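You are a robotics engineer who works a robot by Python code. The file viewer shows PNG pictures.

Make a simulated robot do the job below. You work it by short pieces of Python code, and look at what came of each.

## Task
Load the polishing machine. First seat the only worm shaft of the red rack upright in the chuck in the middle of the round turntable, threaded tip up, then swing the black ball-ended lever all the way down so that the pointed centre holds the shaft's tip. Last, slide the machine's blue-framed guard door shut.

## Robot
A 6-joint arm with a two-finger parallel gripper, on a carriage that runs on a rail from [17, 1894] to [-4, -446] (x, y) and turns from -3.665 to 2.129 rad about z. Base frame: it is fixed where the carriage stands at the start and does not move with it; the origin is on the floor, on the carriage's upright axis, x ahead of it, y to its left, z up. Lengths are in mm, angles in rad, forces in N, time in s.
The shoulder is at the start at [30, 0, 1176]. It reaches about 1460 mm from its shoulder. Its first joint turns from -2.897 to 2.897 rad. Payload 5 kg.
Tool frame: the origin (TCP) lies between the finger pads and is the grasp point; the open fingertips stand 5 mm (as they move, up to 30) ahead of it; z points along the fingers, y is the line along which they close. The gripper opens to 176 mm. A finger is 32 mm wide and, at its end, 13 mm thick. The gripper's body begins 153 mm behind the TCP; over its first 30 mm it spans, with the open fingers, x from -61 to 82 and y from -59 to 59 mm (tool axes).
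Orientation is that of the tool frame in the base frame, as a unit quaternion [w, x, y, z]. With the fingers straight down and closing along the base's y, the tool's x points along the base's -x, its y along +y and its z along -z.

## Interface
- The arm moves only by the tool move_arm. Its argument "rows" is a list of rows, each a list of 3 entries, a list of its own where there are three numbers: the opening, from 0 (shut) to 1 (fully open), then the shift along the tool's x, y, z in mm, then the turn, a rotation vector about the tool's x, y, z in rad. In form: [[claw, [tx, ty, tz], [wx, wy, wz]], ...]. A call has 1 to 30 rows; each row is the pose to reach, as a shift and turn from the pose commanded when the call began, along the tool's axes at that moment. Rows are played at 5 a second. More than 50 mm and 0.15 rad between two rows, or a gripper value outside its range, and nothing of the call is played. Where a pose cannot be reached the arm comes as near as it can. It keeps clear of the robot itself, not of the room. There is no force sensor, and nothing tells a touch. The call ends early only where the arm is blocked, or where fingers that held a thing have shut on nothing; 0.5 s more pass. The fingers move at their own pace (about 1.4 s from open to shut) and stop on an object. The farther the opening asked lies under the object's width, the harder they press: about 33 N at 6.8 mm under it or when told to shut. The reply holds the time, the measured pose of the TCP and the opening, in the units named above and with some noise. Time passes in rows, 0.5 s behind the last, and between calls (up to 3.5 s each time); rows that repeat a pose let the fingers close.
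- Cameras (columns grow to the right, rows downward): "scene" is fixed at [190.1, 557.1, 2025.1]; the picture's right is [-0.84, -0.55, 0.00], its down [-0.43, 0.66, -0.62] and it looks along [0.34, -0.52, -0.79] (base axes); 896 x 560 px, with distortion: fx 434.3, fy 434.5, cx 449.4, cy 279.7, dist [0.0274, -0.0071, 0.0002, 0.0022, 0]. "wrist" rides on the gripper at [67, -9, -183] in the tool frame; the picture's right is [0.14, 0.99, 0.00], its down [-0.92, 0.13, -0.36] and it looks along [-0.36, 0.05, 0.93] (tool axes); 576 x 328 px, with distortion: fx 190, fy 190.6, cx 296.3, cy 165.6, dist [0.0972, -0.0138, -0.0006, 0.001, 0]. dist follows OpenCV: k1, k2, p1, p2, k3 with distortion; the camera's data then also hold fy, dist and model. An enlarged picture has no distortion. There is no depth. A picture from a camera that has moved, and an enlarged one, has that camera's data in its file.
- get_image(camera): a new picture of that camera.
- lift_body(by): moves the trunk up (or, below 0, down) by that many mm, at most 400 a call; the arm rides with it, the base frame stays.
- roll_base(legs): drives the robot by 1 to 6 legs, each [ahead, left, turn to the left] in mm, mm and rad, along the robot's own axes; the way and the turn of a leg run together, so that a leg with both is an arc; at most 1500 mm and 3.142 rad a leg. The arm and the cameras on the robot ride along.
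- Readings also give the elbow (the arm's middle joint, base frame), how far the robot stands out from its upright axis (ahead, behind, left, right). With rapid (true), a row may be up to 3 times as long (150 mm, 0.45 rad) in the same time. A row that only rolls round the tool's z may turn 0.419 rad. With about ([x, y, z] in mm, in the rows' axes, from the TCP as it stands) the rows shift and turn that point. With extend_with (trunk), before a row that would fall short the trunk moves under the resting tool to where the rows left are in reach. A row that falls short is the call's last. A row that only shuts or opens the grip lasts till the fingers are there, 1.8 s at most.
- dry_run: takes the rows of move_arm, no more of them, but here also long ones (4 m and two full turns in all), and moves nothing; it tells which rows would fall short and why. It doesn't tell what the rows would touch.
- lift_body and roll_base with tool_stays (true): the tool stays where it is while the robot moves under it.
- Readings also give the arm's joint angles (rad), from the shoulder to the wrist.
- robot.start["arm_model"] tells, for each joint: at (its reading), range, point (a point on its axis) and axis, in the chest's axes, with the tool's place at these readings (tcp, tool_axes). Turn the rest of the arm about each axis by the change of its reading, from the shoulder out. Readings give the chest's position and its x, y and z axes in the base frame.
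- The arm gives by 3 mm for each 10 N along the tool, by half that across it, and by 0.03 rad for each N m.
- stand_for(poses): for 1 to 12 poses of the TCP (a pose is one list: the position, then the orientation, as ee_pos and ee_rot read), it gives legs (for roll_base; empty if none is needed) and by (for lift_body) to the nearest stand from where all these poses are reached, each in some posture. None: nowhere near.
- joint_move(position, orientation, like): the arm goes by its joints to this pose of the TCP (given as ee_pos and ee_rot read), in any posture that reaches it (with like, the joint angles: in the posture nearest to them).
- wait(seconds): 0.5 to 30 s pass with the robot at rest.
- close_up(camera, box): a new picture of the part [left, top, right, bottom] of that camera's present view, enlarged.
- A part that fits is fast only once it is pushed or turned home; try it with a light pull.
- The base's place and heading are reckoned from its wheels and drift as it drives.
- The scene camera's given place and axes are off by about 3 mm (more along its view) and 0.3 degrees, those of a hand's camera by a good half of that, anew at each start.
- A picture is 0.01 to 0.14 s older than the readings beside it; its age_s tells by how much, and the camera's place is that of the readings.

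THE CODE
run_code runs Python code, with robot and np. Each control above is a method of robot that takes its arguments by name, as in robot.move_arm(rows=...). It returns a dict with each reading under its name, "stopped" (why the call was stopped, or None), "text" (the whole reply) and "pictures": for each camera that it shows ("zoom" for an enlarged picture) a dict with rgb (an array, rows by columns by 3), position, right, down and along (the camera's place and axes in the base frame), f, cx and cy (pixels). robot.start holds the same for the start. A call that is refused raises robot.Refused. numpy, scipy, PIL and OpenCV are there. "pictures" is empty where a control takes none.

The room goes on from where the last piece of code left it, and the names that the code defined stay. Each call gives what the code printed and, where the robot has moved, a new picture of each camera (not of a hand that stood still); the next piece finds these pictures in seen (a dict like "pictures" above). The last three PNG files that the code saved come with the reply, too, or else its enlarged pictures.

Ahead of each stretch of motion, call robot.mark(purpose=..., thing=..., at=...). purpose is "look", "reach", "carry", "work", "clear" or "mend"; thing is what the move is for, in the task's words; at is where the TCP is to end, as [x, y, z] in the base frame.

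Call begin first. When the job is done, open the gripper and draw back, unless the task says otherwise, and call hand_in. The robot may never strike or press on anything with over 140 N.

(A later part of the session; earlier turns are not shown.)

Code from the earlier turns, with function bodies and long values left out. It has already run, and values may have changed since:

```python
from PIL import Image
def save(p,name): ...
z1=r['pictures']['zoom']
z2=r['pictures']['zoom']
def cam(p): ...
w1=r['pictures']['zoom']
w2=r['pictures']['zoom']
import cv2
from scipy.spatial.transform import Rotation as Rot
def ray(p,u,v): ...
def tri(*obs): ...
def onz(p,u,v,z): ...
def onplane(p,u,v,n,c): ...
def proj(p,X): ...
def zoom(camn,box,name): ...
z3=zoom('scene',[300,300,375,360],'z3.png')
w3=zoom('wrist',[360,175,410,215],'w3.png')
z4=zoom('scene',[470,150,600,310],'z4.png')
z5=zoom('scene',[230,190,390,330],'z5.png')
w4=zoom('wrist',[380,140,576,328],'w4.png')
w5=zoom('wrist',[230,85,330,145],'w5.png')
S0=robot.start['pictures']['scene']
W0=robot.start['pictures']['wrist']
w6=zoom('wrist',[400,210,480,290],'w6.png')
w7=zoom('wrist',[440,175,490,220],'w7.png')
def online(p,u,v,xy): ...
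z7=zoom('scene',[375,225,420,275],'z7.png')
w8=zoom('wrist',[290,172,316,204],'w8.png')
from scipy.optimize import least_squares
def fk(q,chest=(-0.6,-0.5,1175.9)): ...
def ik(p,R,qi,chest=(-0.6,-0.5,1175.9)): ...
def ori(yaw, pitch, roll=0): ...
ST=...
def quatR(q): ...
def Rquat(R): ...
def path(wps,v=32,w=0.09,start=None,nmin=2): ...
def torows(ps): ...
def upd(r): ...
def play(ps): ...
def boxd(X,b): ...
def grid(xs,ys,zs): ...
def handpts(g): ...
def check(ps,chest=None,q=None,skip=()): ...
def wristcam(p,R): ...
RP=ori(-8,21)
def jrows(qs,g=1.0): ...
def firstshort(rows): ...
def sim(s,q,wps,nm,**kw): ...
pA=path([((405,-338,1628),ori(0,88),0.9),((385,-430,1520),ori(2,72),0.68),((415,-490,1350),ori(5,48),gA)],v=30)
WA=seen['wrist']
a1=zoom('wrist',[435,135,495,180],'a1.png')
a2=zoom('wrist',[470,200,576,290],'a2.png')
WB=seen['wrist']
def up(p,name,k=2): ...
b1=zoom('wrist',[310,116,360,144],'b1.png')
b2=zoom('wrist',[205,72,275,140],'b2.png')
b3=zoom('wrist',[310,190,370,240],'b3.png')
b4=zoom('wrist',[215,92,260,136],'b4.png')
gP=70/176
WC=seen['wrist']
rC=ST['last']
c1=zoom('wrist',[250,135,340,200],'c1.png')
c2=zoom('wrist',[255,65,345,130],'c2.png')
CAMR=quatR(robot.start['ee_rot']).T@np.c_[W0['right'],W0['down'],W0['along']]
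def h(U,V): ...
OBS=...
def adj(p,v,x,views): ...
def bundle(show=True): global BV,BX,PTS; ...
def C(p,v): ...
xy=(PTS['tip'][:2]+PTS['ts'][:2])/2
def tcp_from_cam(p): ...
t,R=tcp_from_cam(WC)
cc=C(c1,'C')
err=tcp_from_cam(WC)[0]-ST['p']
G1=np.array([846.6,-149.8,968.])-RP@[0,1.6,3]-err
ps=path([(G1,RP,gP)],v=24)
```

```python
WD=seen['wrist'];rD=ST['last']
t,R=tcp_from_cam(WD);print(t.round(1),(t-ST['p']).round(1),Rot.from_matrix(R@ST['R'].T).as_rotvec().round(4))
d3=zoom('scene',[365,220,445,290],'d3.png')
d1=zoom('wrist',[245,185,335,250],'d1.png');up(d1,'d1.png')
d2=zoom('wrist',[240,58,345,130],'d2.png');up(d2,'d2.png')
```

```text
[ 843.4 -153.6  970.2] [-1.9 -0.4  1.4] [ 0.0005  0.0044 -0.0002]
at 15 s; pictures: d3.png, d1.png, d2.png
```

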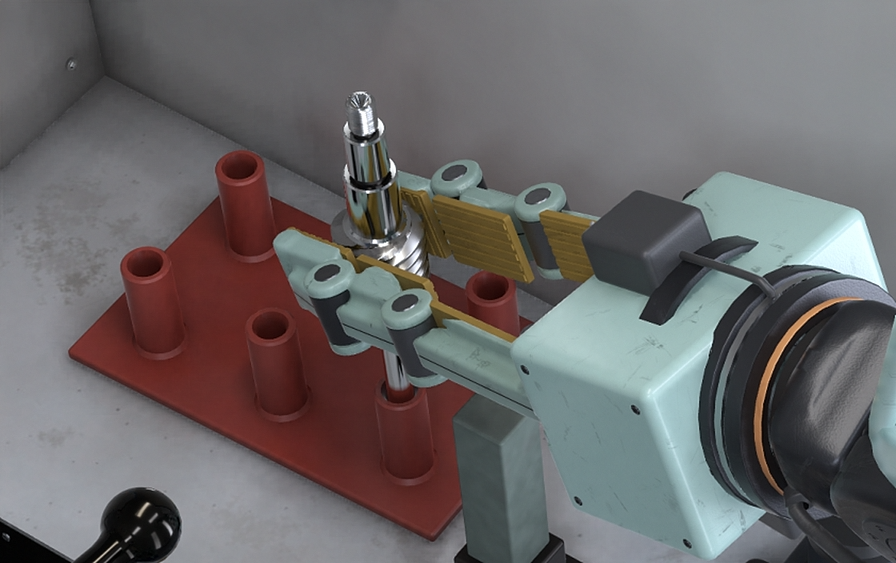

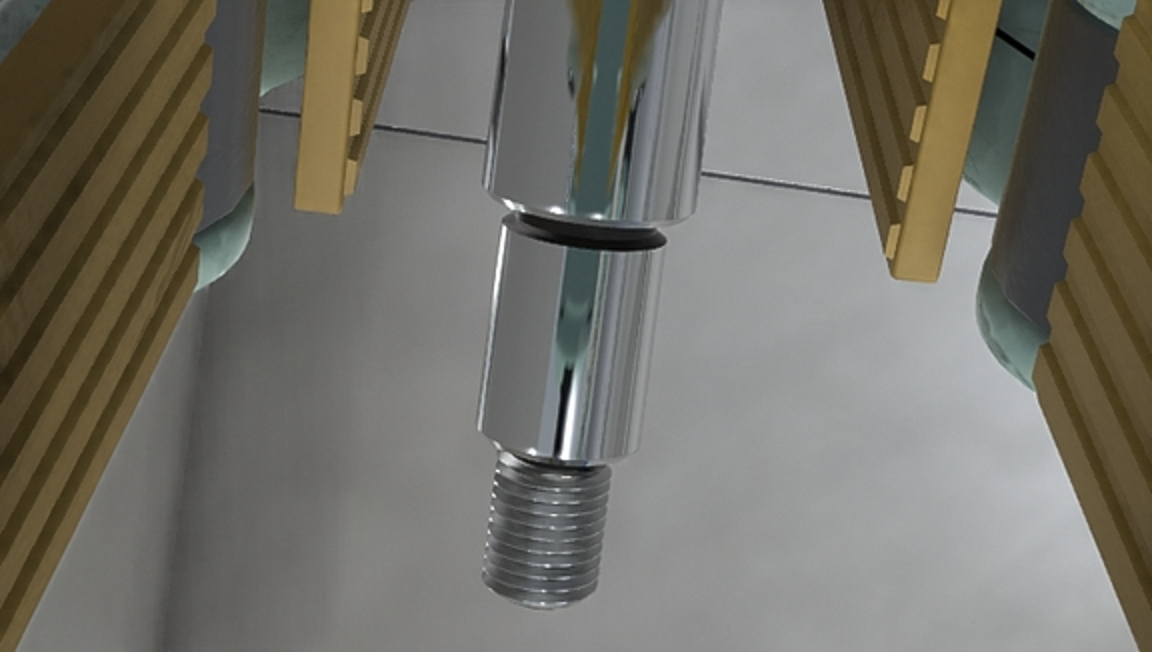

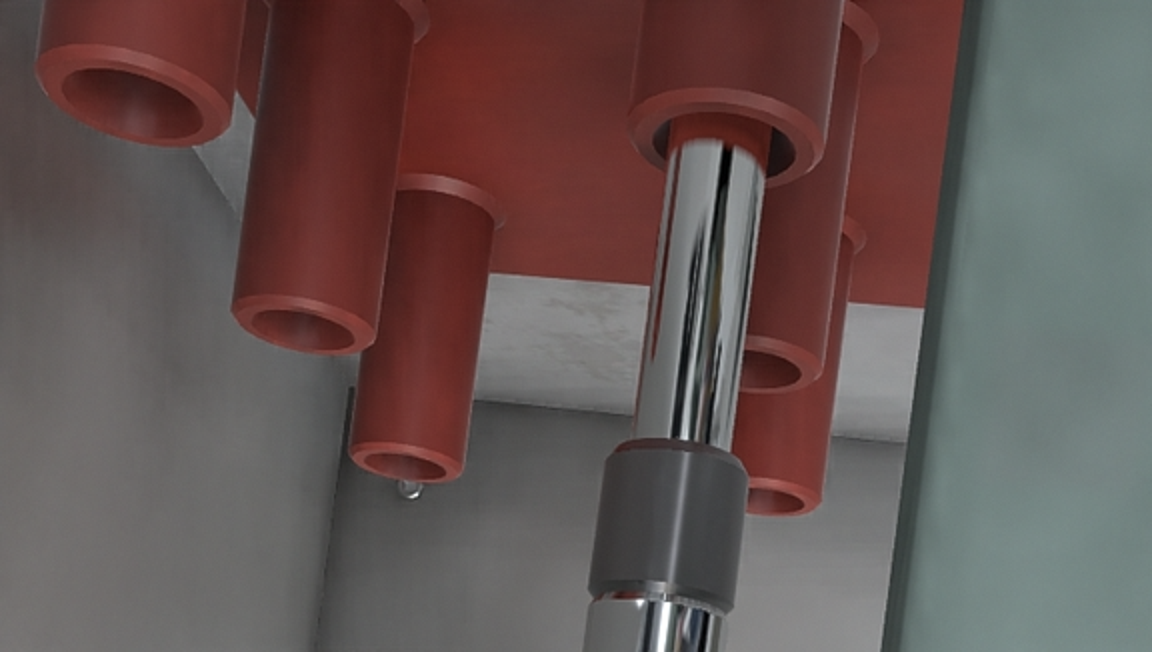

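```python
OBS['ta'].append(('D',d2,*h(134,100)));OBS['tm'].append(('D',d2,*h(303,327)));OBS['tb'].append(('D',d2,*h(407,465)));OBS['ts'].append(('D',d2,*h(724,145)))
bundle(False);print({k:PTS[k].round(1) for k in('tip','ts','chuck','ctip','ball')})
print('tip now',tri((C(d3,'S'),360,100),(C(d1,'D'),*h(540,590))))
E=np.array([812,20,1165.]);RE=ori(22,21)
print([proj(S0,E+[0,0,dz]) for dz in(-138,0,86)])
ps=path([(G1+[0,0,70],RP,0),(G1+[-6,30,140],ori(-3,21),0),(E,RE,0)],v=24,w=0.07);check(ps)
print([p.round() for p,_,_ in ps])
d=robot.dry_run(rows=torows(ps))['text'];print(d)
if 'every row' in d:
    robot.mark(purpose="carry",thing="worm shaft",at=[802,216,1110])
    r=play(ps)
```

```text
rms 0.5 max 3.0 scene [ 1.8108 -0.8026  5.8074  0.0002  0.0039  0.0027] wrist [ 0.8445  1.1193 -0.5957 -0.0015 -0.0009  0.0012] odo [ 0.7166  0.7812 -0.0007]
{'tip': array([ 845.7, -150.7, 1054.8]), 'ts': array([ 846.4, -151.1,  881.2]), 'chuck': array([ 803.5,  217.4, 1023.2]), 'ctip': array([ 802.8,  217.6, 1254.1]), 'ball': array([ 627.3,  186.4, 1311.4])}
tip now (array([ 846. , -151.4, 1055.3]), [0.0, 0.0])
[array([371.4, 278.8]), array([364.1, 246.8]), array([358.8, 223.7])]
n 15 ik 0.0 qend [ 0.9   0.73  0.    1.76  1.56  1.11 -2.43] q4max 1.76 dqmax 0.07 {'rwall': (45, 'hand', 3), 'stone': (22, 'hand', 0), 'charger': (33, 'hand', 0), 'grinder': (47, 'hand', 0), 'lamp': (64, 'hand', 2)}
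[array([ 845., -153.,  978.]), array([ 845., -153.,  997.]), array([ 845., -153., 1019.]), array([ 845., -153., 1041.]), array([ 844., -149., 1064.]), array([ 842., -139., 1087.]), array([ 840., -127., 1105.]), array([ 837., -114., 1118.]), array([ 835.,  -99., 1129.]), array([ 831.,  -81., 1140.]), array([ 827.,  -61., 1150.]), array([ 823.,  -38., 1157.]), array([ 818.,  -13., 1163.]), array([ 814.,    9., 1165.]), array([ 812.,   20., 1165.])]
every row is in reach
t 18.3 stopped None pos [810.9, 20.0, 1162.7] err [-1.1 -0.  -2.3] rot err [-0.0015 -0.0031  0.0028] gap 35.9 q [0.904, 0.73, 0.0, 1.761, 1.56, 1.112, -2.438] chest [6.0, 521.7, 1176.2]
at 18 s; pictures: scene, wrist
```

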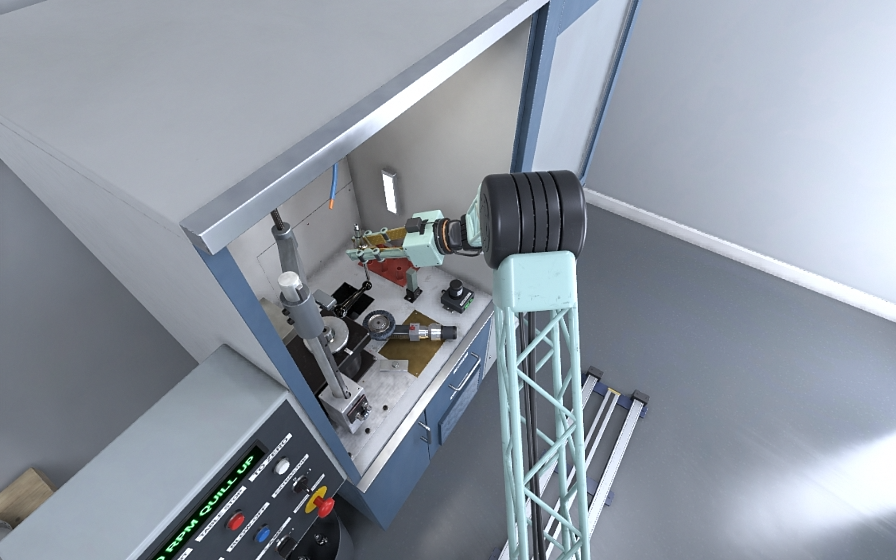

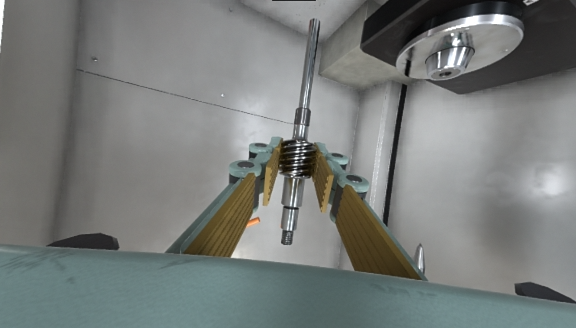

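```python
WE=seen['wrist'];rE=ST['last']
t,R=tcp_from_cam(WE);print(t.round(1),(t-ST['p']).round(1),Rot.from_matrix(R@ST['R'].T).as_rotvec().round(4))
e3=zoom('scene',[325,218,405,290],'e3.png');up(e3,'e3.png')
e1=zoom('wrist',[275,8,355,53],'e1.png');up(e1,'e1.png')
e2=zoom('wrist',[390,10,530,90],'e2.png');up(e2,'e2.png')
```

```text
[ 809.5   20.7 1163.7] [-2.5  0.7 -1.3] [-0.0023  0.0004  0.0023]
at 18 s; pictures: e3.png, e1.png, e2.png
```

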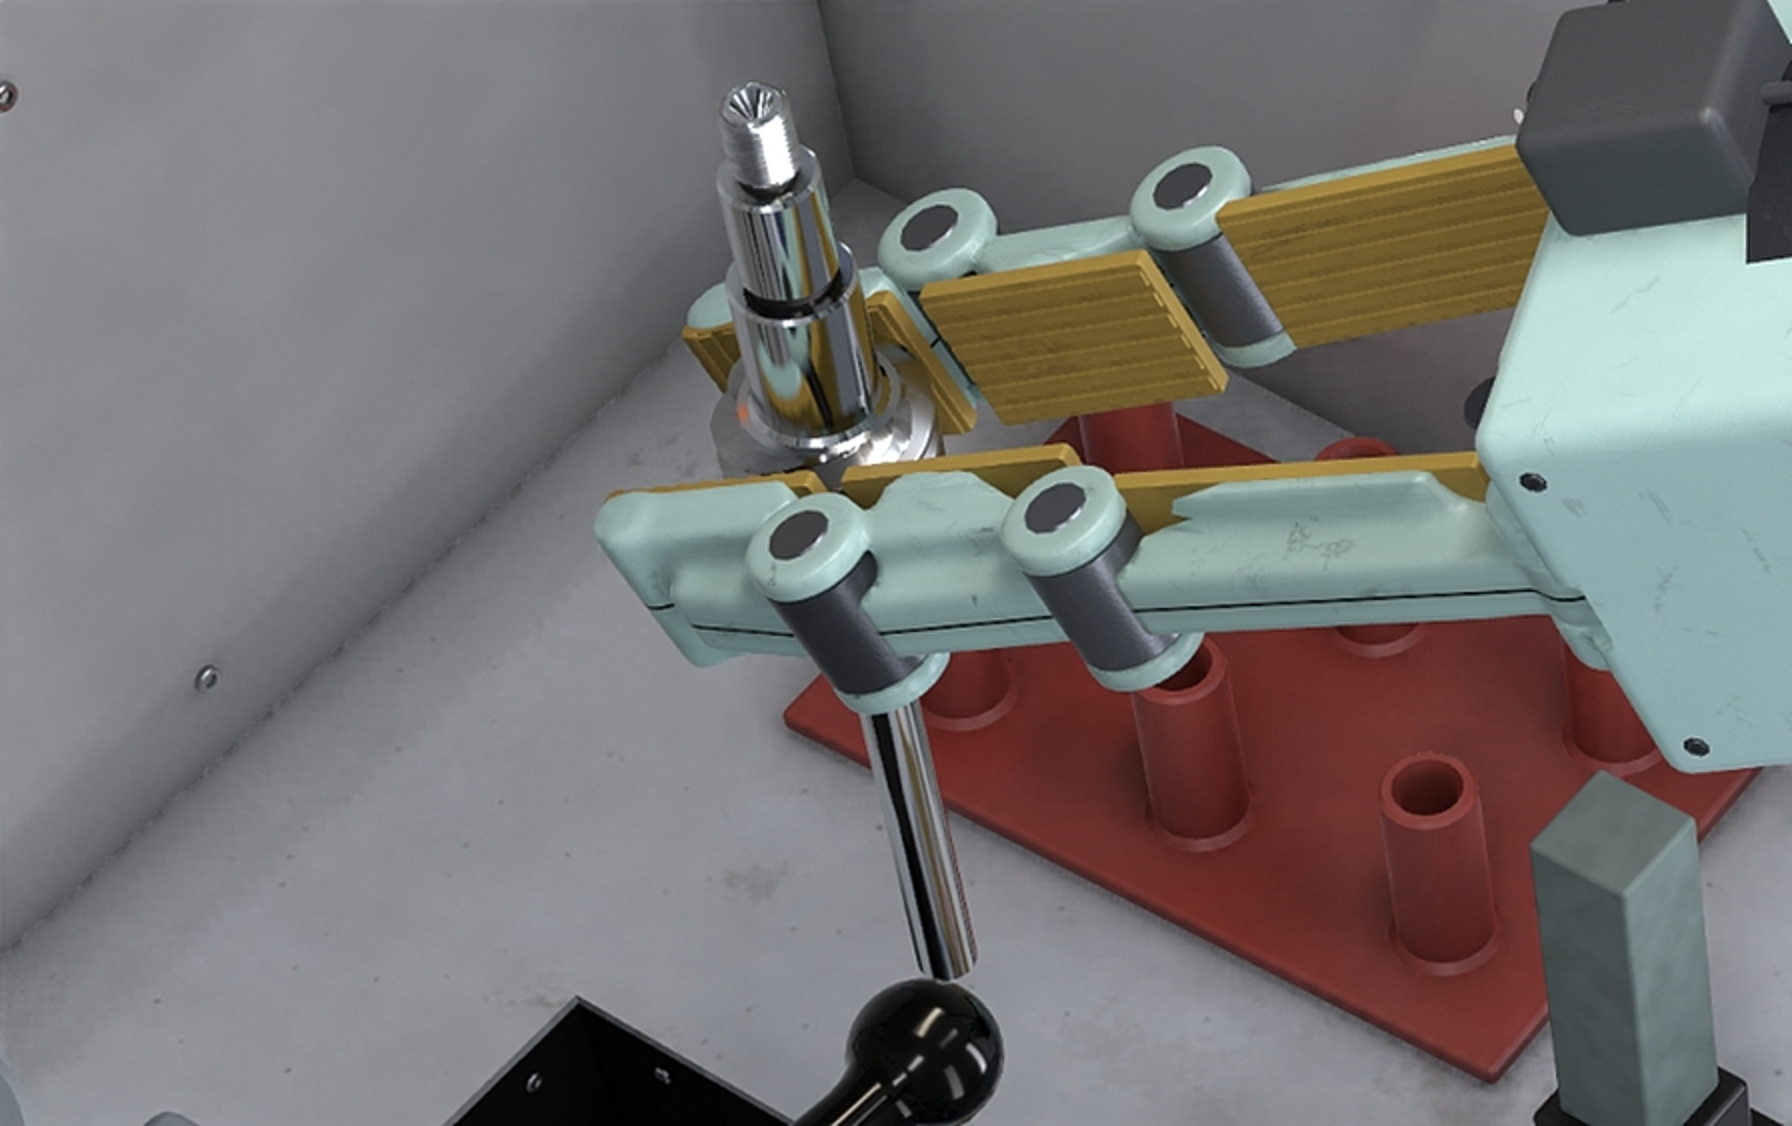

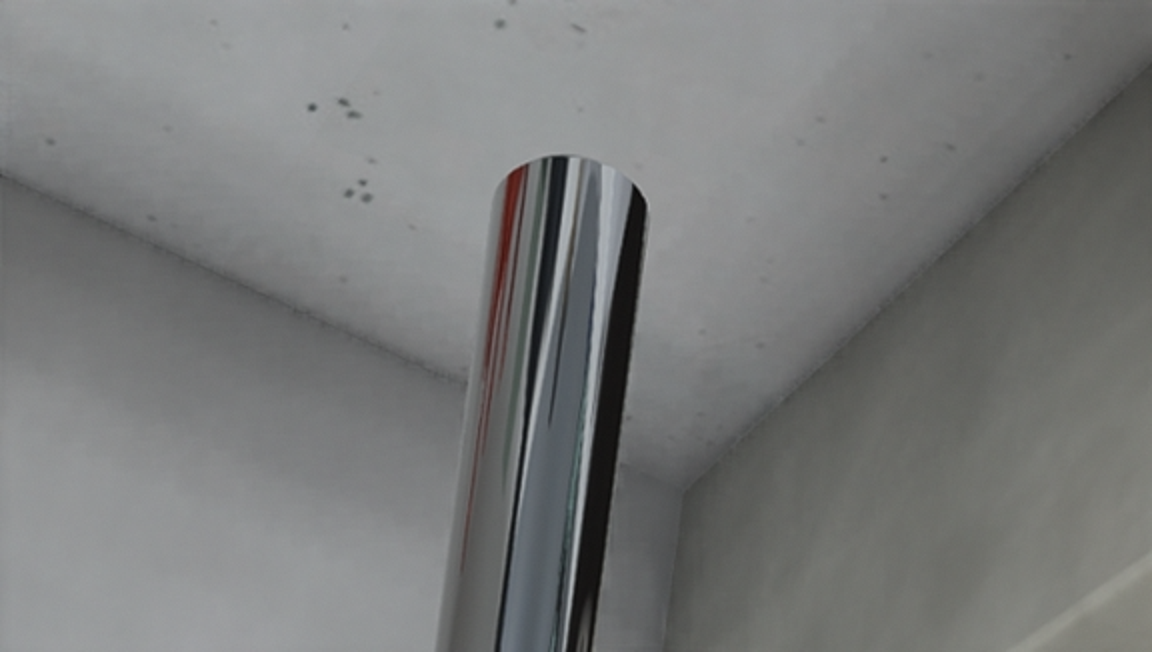

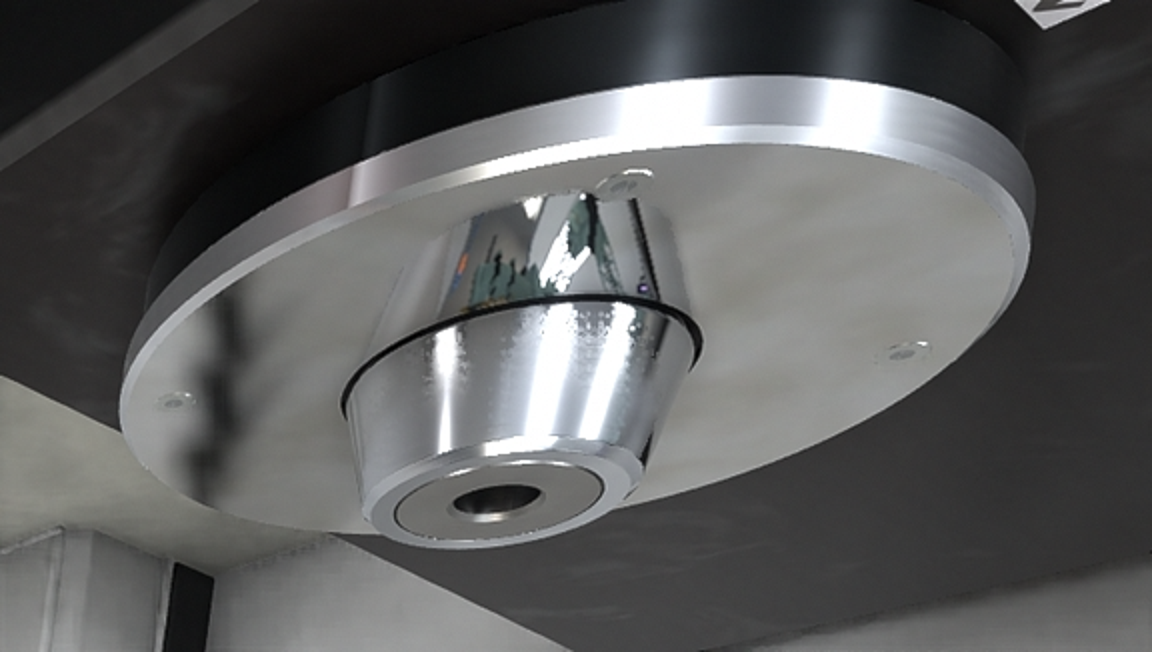

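```python
e4=zoom('wrist',[245,185,335,250],'e4.png');up(e4,'e4.png')
e5=zoom('wrist',[385,228,465,273],'e5.png');up(e5,'e5.png')
e6=zoom('wrist',[80,40,240,115],'e6.png');up(e6,'e6.png')
```

```text
at 18 s; pictures: e4.png, e5.png, e6.png
```

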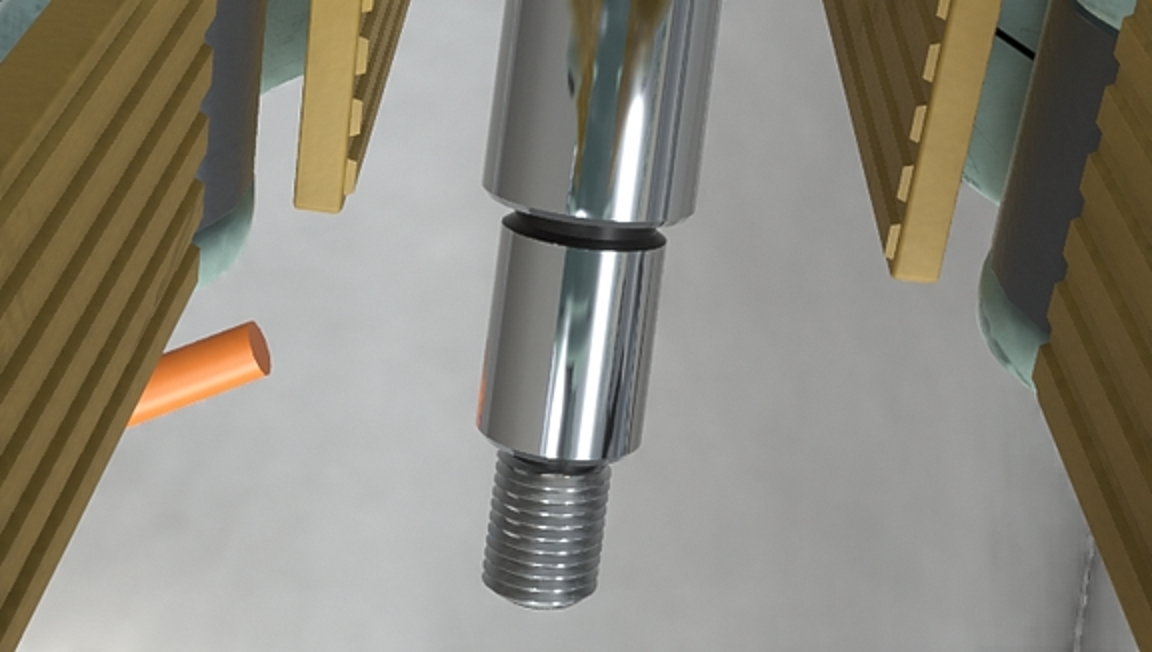

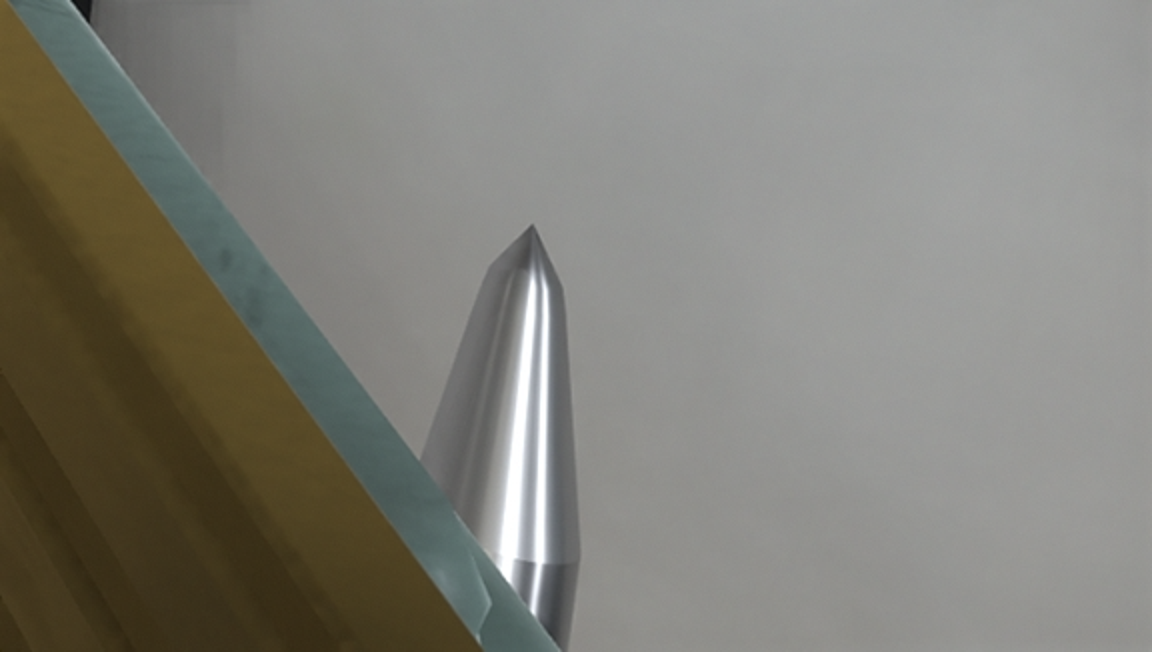

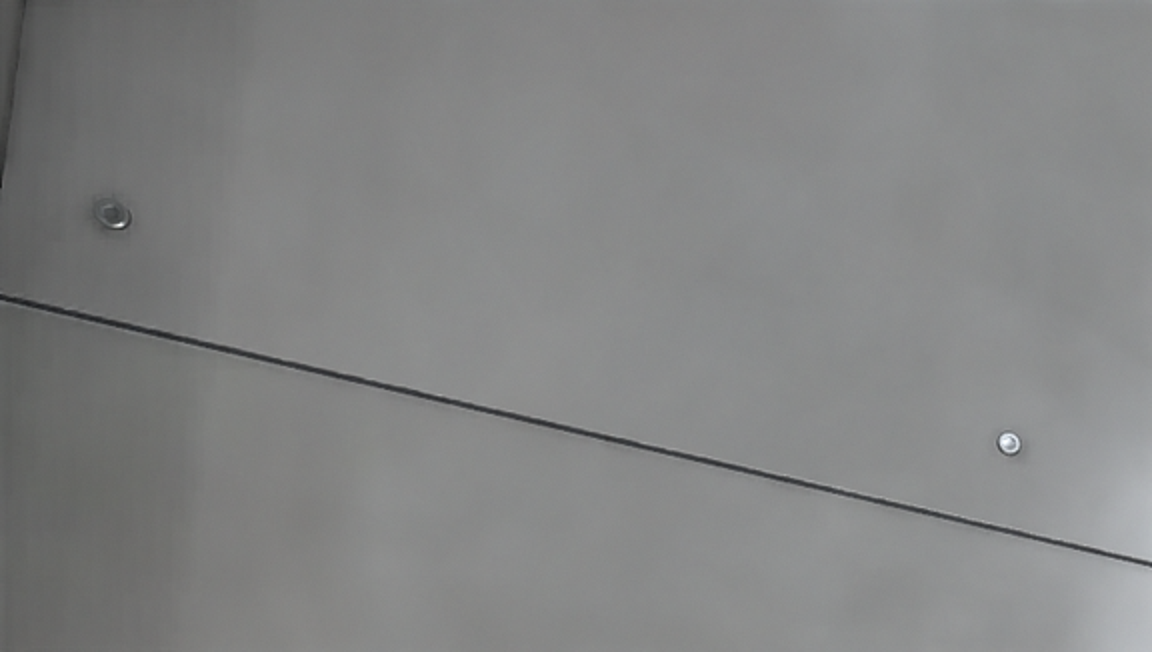

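```python
OBS['chuck'].append(('E',e2,*h(499,503)));OBS['ts1'].append(('E',e2,*h(625,186)));OBS['ts2'].append(('E',e2,*h(175,403)));OBS['ts4'].append(('E',e2,*h(902,353)))
OBS['ctip'].append(('E',e5,*h(533,224)))
OBS['Ebot']=[('S',e3,*h(947,957)),('E',e1,*h(568,212))]
OBS['Etip']=[('S',e3,*h(751,104)),('E',e4,*h(540,591))]
OBS['Dtip']=[('S',d3,360,100),('D',d1,*h(540,591))]
OBS['noz']=[('S',z5,529,74),('E',e4,*h(259,348)),('0',w4,164,190)]
OBS['sc3']=[('S',z5,438,137),('E',e6,*h(1009,443))]
OBS['sc4']=[('C',c1,*h(309,358)),('E',e6,*h(113,214))]
OBS['ts'][0]=('S',e3,*h(1427,789))
bundle()
print('len',np.linalg.norm(PTS['Etip']-PTS['Ebot']),PTS['Etip']-PTS['Ebot'],'gap',PTS['ctip']-PTS['chuck'])
def tocam(c,X): return np.c_[c['right'],c['down'],c['along']].T@(np.array(X)-c['position'])
def fromcam(c,X): return np.c_[c['right'],c['down'],c['along']]@np.array(X)+c['position']
cE=C(WE,'E');cD=C(WD,'D')
print(tocam(cE,PTS['Etip']),tocam(cD,PTS['Dtip']));print('bot at grasp',fromcam(cD,tocam(cE,PTS['Ebot'])))
print('stem d',160/2/e1['f']*tocam(cE,PTS['Ebot'])[2])
print([onz(C(e2,'E'),*h(U,V),PTS['chuck'][2])-PTS['chuck'] for U,V in[(452,508),(545,495),(497,485),(500,521),(393,519),(605,484)]])
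```

```text
rms 0.53 max 3.5 scene [ 1.0835 -0.0885  4.4846  0.0006  0.0061 -0.0014] wrist [-0.1245  1.7504 -1.6778  0.0016  0.0001 -0.0011] odo [ 1.5192  0.9306 -0.0005]
tip [ 844.  -150.8 1054.5] [1.1 1.5 1.4]
ta [ 845.2 -219.4  881.7] [1.4 1.7 1.7]
tm [ 913.9 -217.9  881.4] [1.5 1.7 1.7]
tb [ 981.3 -215.6  881.6] [1.5 1.7 1.7]
tc [ 979.  -147.8  882.2] [1.6 1.7 2. ]
ts [ 844.5 -151.6  881.1] [1.4 1.5 1.7]
sc1 [1111.  -245.7  850.8] [2.1 1.9 1.9]
sc2 [1113.   -45.6  850.1] [2.  1.6 1.9]
chuck [ 801.1  217.3 1021.6] [1.2 1.4 1.7]
ctip [ 802.4  218.9 1251.8] [1.1 1.4 1.3]
ts1 [ 766.6  179.4 1001.1] [1.2 1.4 1.7]
ts2 [ 838.9  182.7 1000.6] [1.2 1.4 1.7]
ts3 [ 835.4  254.7 1001. ] [1.9 1.6 2.1]
ts4 [ 763.5  251.3 1000.7] [1.2 1.5 1.7]
ball [ 626.2  186.3 1310.2] [1.1 1.4 1.5]
hubs [ 615.   266.6 1315.4] [1.1 1.4 1.4]
h1 [996.2 -33.4 826.9] [2.  1.7 2.4]
h2 [862.6 -33.2 826.1] [1.7 1.6 2.4]
hand1 [ 510.5 -310.  1250.9] [1.3 1.8 2.3]
Ebot [ 810.8   20.2 1026.7] [1.2 1.4 1.6]
Etip [ 809.9   21.3 1249.6] [1.1 1.4 1.3]
Dtip [ 844.3 -151.6 1055. ] [1.1 1.4 1.4]
noz [ 900.1   14.8 1253. ] [1.3 1.5 1.3]
sc3 [1113.8  -45.7 1032.7] [2.2 1.7 1.8]
sc4 [1110.2 -245.4 1034. ] [3.2 1.9 1.6]
len 222.93288239867599 [ -0.89482154   1.09332439 222.92840553] gap [  1.31290997   1.6599838  230.10979391]
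[-10.09475123  79.63842968 197.40717384] [-10.09942917  79.56628775 197.20054122]
bot at grasp [ 843.86169834 -152.39919462  832.11207196]
stem d 11.152221868361249
[array([ 5.37758087, -3.37518694, -0.04418145]), array([-5.92241913,  2.52481306, -0.04418145]), array([-3.22241913, -5.97518694, -0.04418145]), array([ 3.07758087,  6.52481306, -0.04418145]), array([13.47758087, -6.27518694, -0.04418145]), array([-13.32241913,   5.22481306,  -0.04418145])]
at 18 s; pictures: none, as the robot has not moved
```

```python
BOTc=tocam(cE,PTS['Ebot']);TIPc=tocam(cE,PTS['Etip'])
bt=ST['R'].T@(PTS['Ebot']-ST['p']);print(bt)
RC=ori(38,20.7)
goal=PTS['chuck']+[4,-32,4.0]
F=goal-RC@bt
ps=path([(F,RC,0)],v=26,w=0.07);check(ps)
d=robot.dry_run(rows=torows(ps))['text'];print(d,F)
if 'every row' in d:
    r=play(ps)
    WF=r['pictures']['wrist']
    t,R=tcp_from_cam(WF);print(t.round(1),(t-ST['p']).round(1),Rot.from_matrix(R@ST['R'].T).as_rotvec().round(4))
    f1=zoom('wrist',[290,0,370,45],'f1.png');up(f1,'f1.png')
    f2=zoom('wrist',[260,215,340,260],'f2.png');up(f2,'f2.png')
    f3=zoom('scene',[295,275,385,350],'f3.png');up(f3,'f3.png')
```

```text
[129.52715926   0.66424514  48.60576993]
n 8 ik 0.0 qend [ 0.79  0.69  0.    1.87  1.46  1.21 -2.52] q4max 1.87 dqmax 0.02 {'lever': (30, 'hand', 7), 'centre': (63, 'hand', 7)}
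every row is in reach [ 805.78086533  184.9466823  1163.99050634]
t 20.3 stopped None pos [805.5, 185.7, 1162.8] err [-0.3  0.8 -1.2] rot err [-0.0067  0.0048 -0.0006] gap 35.9 q [0.785, 0.686, 0.0, 1.871, 1.461, 1.199, -2.515] chest [5.9, 521.5, 1176.2]
Traceback (most recent call last):
  File "code28", line 11, in <module>
    WF=r['pictures']['wrist']
       ~~~~~~~~~~~~~^^^^^^^^^
KeyError: 'wrist'
at 20 s; pictures: scene, wrist
```

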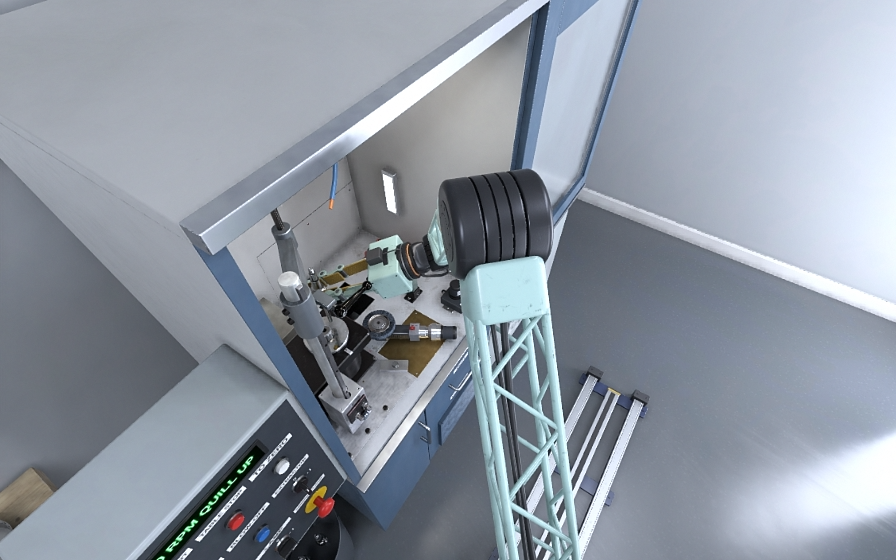

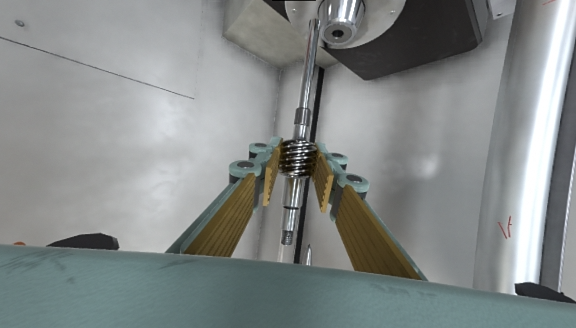

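```python
WF=seen['wrist']
t,R=tcp_from_cam(WF);print(t.round(1),(t-ST['p']).round(1),Rot.from_matrix(R@ST['R'].T).as_rotvec().round(4))
f1=zoom('wrist',[285,2,375,52],'f1.png');up(f1,'f1.png')
f2=zoom('wrist',[245,185,335,250],'f2.png');up(f2,'f2.png')
f3=zoom('scene',[290,262,390,345],'f3.png');up(f3,'f3.png')
```

```text
[ 805.   185.5 1163.6] [-0.8  0.6 -0.4] [-0.0081  0.0046 -0.0015]
at 20 s; pictures: f1.png, f2.png, f3.png
```

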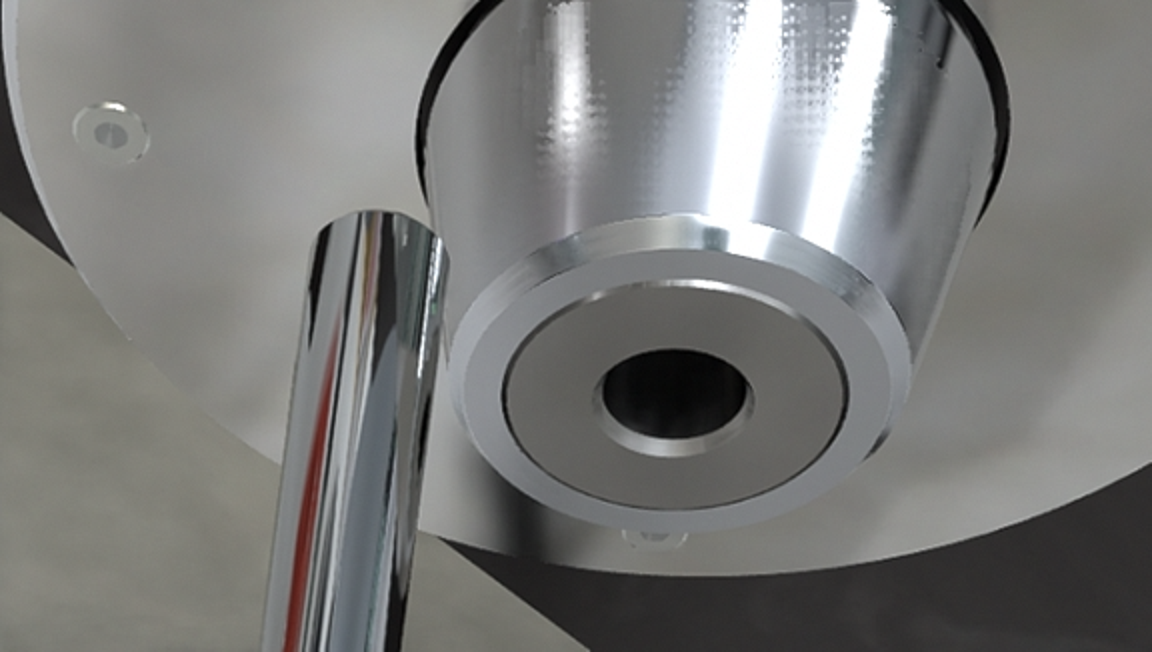

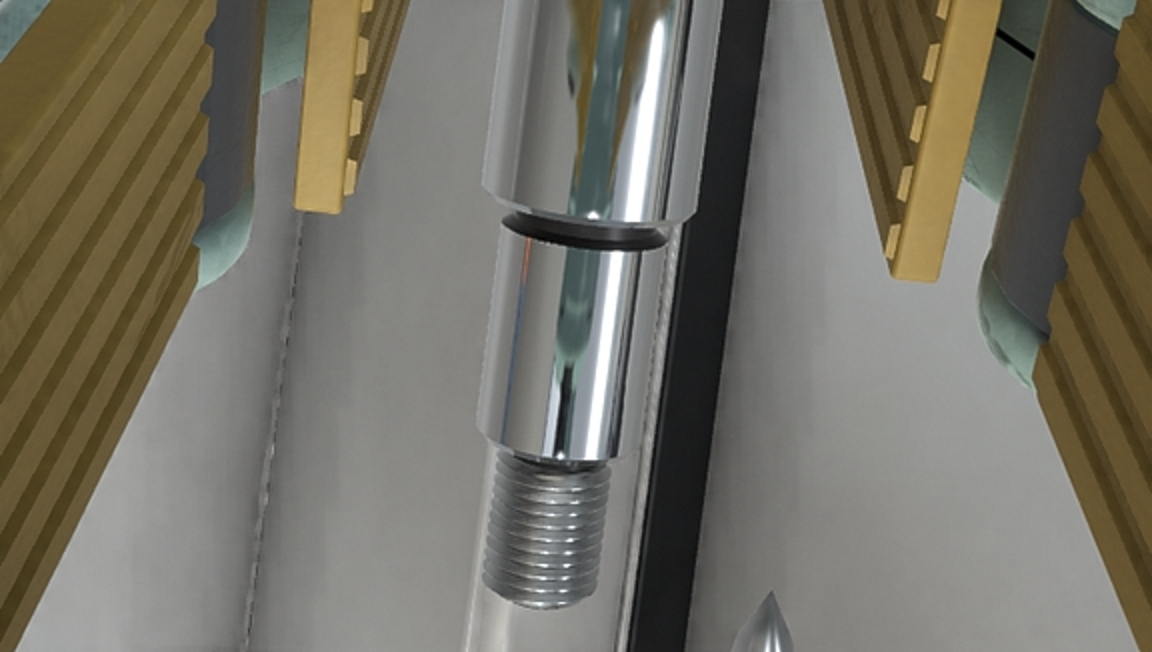

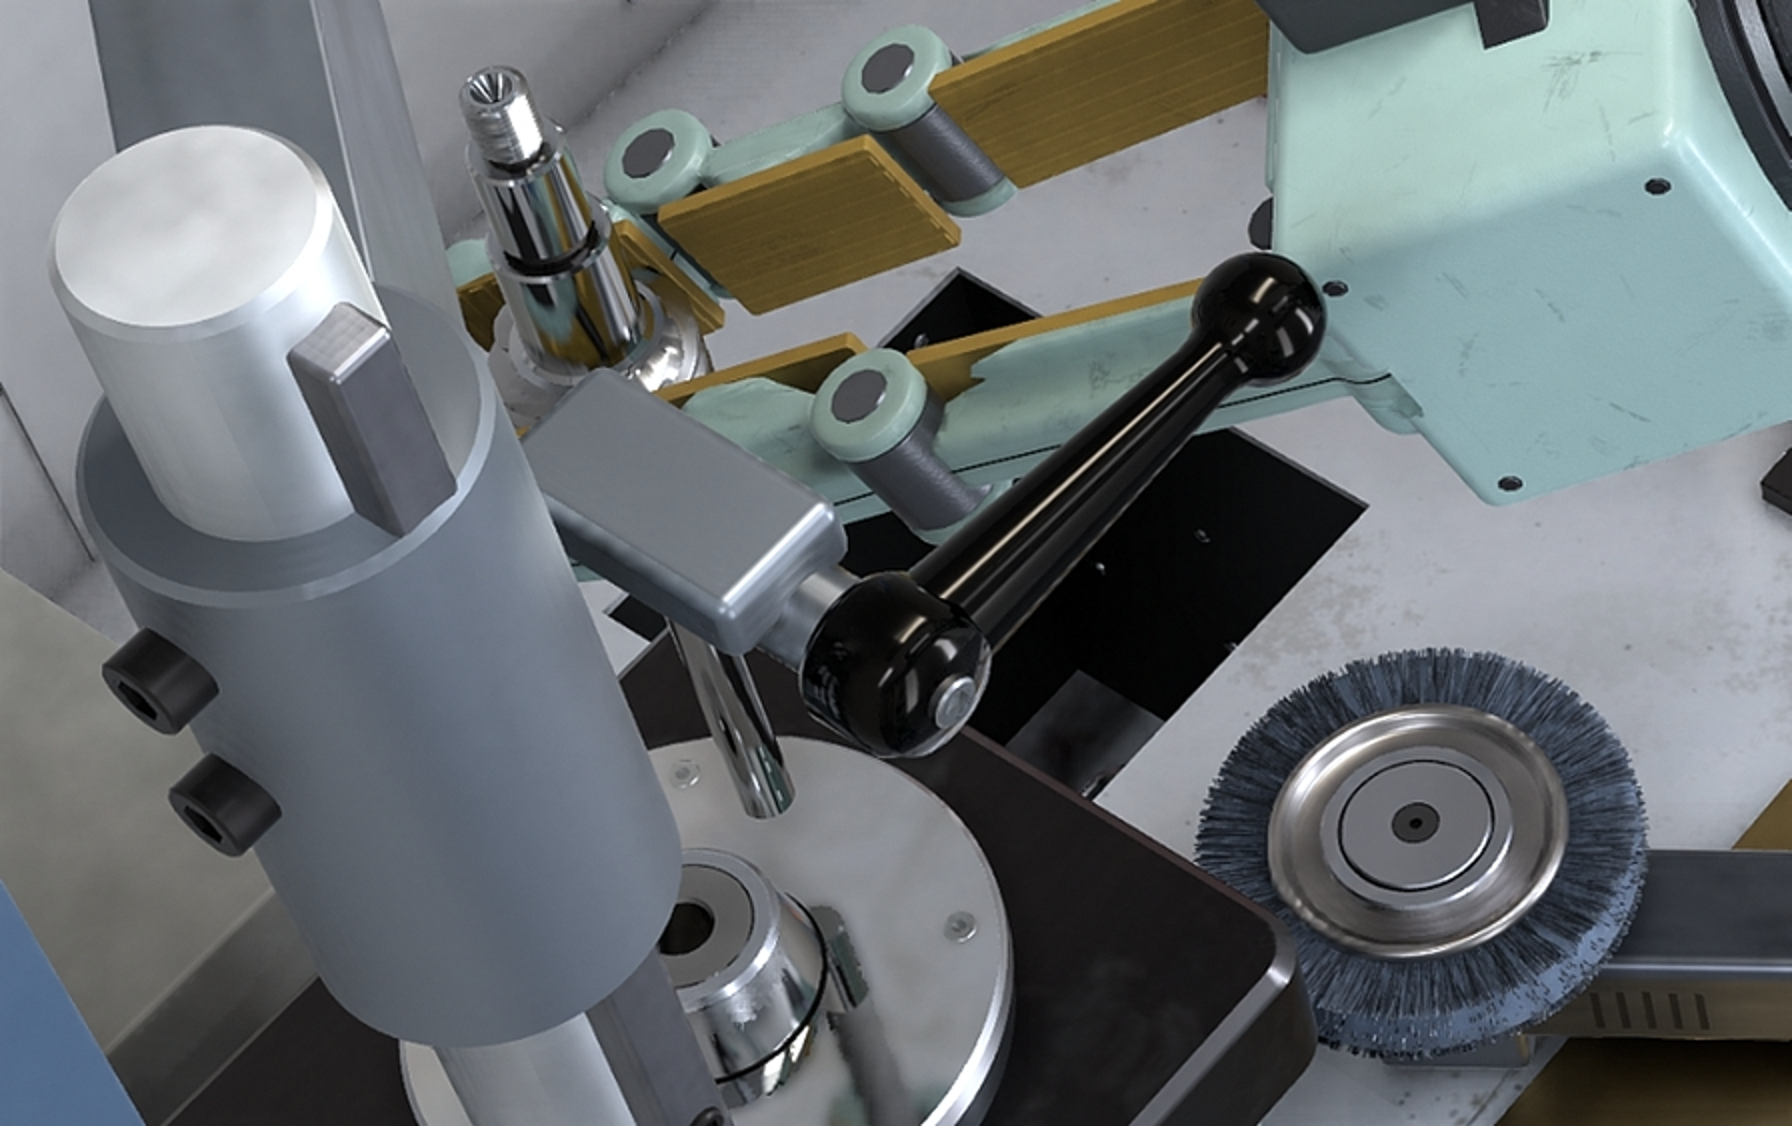

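```python
OBS['chuck']+= [('F',f1,*h(674.5,403.5)),('S',f3,*h(686,927))]
OBS['ts2']+=[('F',f1,*h(111,134)),('S',f3,*h(684,772))];OBS['ts1'].append(('S',f3,*h(960,926)));OBS['ts3'].append(('F',f1,*h(655,533)))
OBS['ctip'].append(('F',f2,*h(772,590)))
OBS['Fbot']=[('S',f3,*h(767,797)),('F',f1,*h(378,260))]
OBS['Ftip']=[('S',f3,*h(491,89)),('F',f2,*h(540,591))]
OBS['ball'].append(('S',f3,*h(1259,319)));OBS['hubs'].append(('S',f3,*h(957,701)))
bundle(False)
cF=C(WF,'F');cE=C(WE,'E')
for k in('chuck','ctip','Fbot','Ftip','ball','hubs','ts1','ts2','ts3','ts4'):print(k,PTS[k].round(1))
print(tocam(cE,PTS['Ebot']),tocam(cF,PTS['Fbot']),tocam(cE,PTS['Etip']),tocam(cF,PTS['Ftip']))
print('bot->chuck',PTS['chuck']-PTS['Fbot'],'tip->ctip',PTS['ctip']-PTS['Ftip'])
def overlay(p,v,circs,name,k=4,crop=None):
    c=C(p,v);im=cv2.resize(np.asarray(p['rgb']).astype(np.uint8),None,fx=k,fy=k,interpolation=cv2.INTER_CUBIC)
    for X,rad in circs:
        for a in np.linspace(0,2*np.pi,36,endpoint=False):
            Y=tocam(c,X+rad*np.array([np.cos(a),np.sin(a),0]));u=(c['cx']+c['f']*Y[0]/Y[2]+.5)*k-.5;w=(c['cy']+c['f']*Y[1]/Y[2]+.5)*k-.5
            cv2.circle(im,(int(round(u)),int(round(w))),1,(255,0,0),-1)
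    if crop: im=im[crop[1]*k:crop[3]*k,crop[0]*k:crop[2]*k]
    Image.fromarray(im).save(name)
cs=[(PTS['chuck'],7.0),(PTS['chuck'],15),(PTS['Fbot'],5.6)]
overlay(f1,'F',cs,'o1.png',3,(120,70,480,290));overlay(f3,'S',cs,'o2.png',6,(300,360,450,510))
```

```text
rms 0.51 max 3.4 scene [ 1.483  -0.7011  5.3307  0.0004  0.0055 -0.0006] wrist [-0.2837  1.5579 -1.2348  0.0007 -0.0002 -0.0005] odo [ 1.2435  0.9944 -0.0004]
chuck [ 801.3  216.7 1022.3]
ctip [ 802.5  218.3 1252.3]
Fbot [ 806.2  186.2 1025.4]
Ftip [ 805.3  187.3 1248.5]
ball [ 626.6  186.1 1310.4]
hubs [ 615.3  266.1 1315.7]
ts1 [ 767.1  179.2 1001.6]
ts2 [ 839.3  182.3 1001.3]
ts3 [ 836.2  254.4 1001.1]
ts4 [ 763.9  250.9 1001.4]
[  17.96177558 -141.37618589  197.55397235] [  17.9931041  -141.69892128  197.85576543] [-10.08791662  79.59568872 197.30359421] [-10.1097482   79.60280306 197.28635344]
bot->chuck [-4.89703443 30.54177783 -3.06759327] tip->ctip [-2.75788318 31.06386784  3.77470498]
at 20 s; pictures: o1.png, o2.png
```

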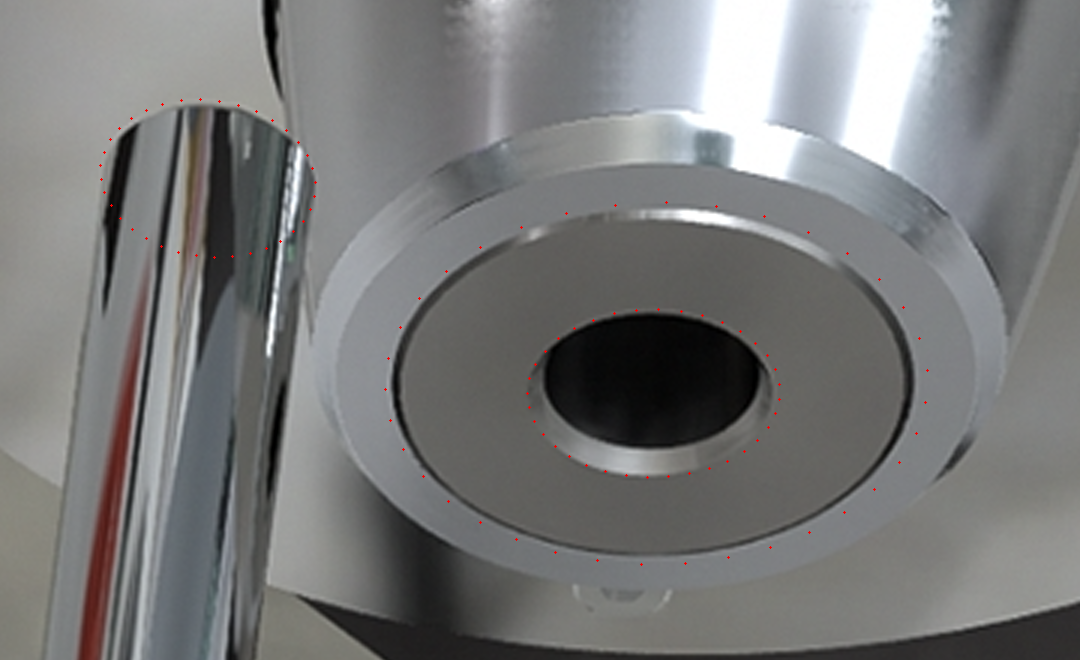

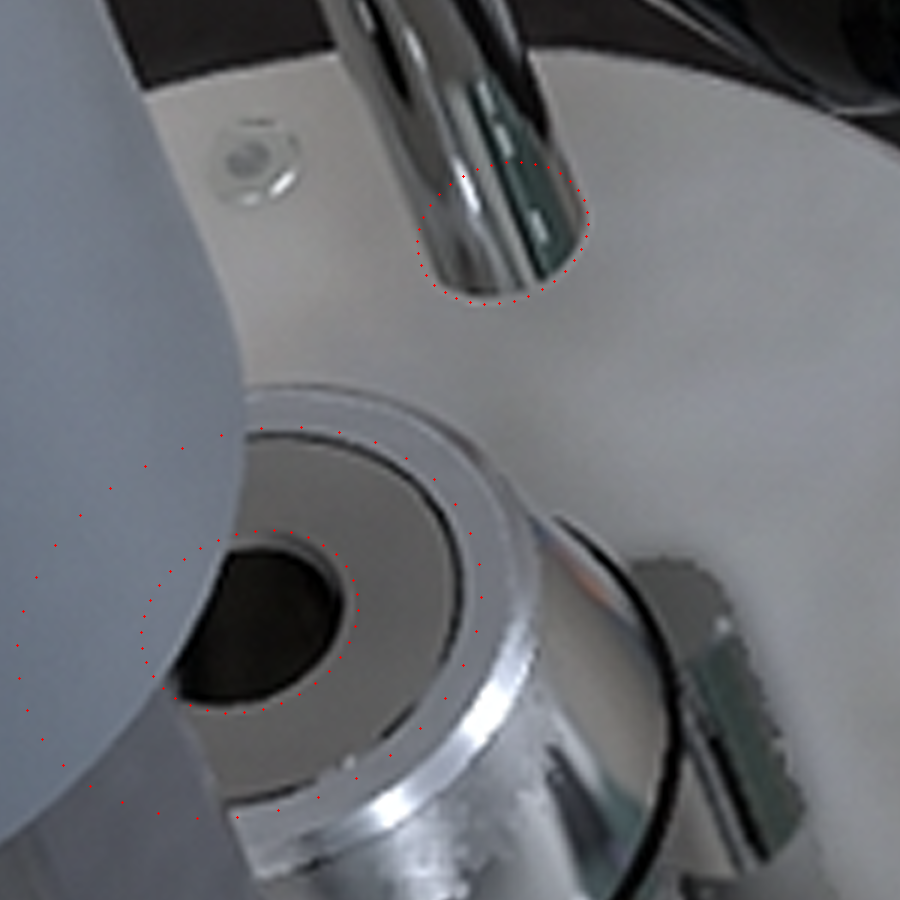

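```python
def about(pt,rv,shift):
    Q=Rot.from_rotvec(rv).as_matrix();return pt+Q@(ST['p']-pt)+shift,Q@ST['R']
p,R=about(PTS['Fbot'],[0,0.006,0],np.array([-4.8,30.4,0.3]))
ps=path([(p,R,0)],v=10);check(ps)
r=play(ps)
def look(tag):
    W=robot.get_image(camera='wrist')['pictures']['wrist']
    t,R=tcp_from_cam(W);print(t.round(1),(t-ST['p']).round(1),Rot.from_matrix(R@ST['R'].T).as_rotvec().round(4))
    a=zoom('wrist',[270,2,360,52],tag+'1.png');up(a,tag+'1.png')
    b=zoom('wrist',[245,210,335,260],tag+'2.png');up(b,tag+'2.png')
    c=zoom('scene',[310,315,350,345],tag+'3.png')
    return W,a,b,c
WG,g1,g2,g3=look('g')
```

```text
n 5 ik 0.0 qend [ 0.76  0.66  0.    1.93  1.49  1.19 -2.54] q4max 1.93 dqmax 0.02 {'lintel': (69, 'arm', 4), 'column': (45, 'hand', 4), 'lever': (14, 'hand', 4), 'centre': (53, 'hand', 4)}
t 21.7 stopped None pos [799.4, 216.8, 1163.4] err [-2.4  1.5 -0.9] rot err [0.0009 0.0002 0.0026] gap 35.9 q [0.763, 0.661, 0.0, 1.929, 1.489, 1.187, -2.543] chest [6.0, 521.6, 1176.2]
[ 800.   215.5 1164.2] [-1.8  0.2 -0. ] [0.0008 0.0017 0.0023]
at 22 s; pictures: scene, wrist, g1.png, g2.png, g3.png
```

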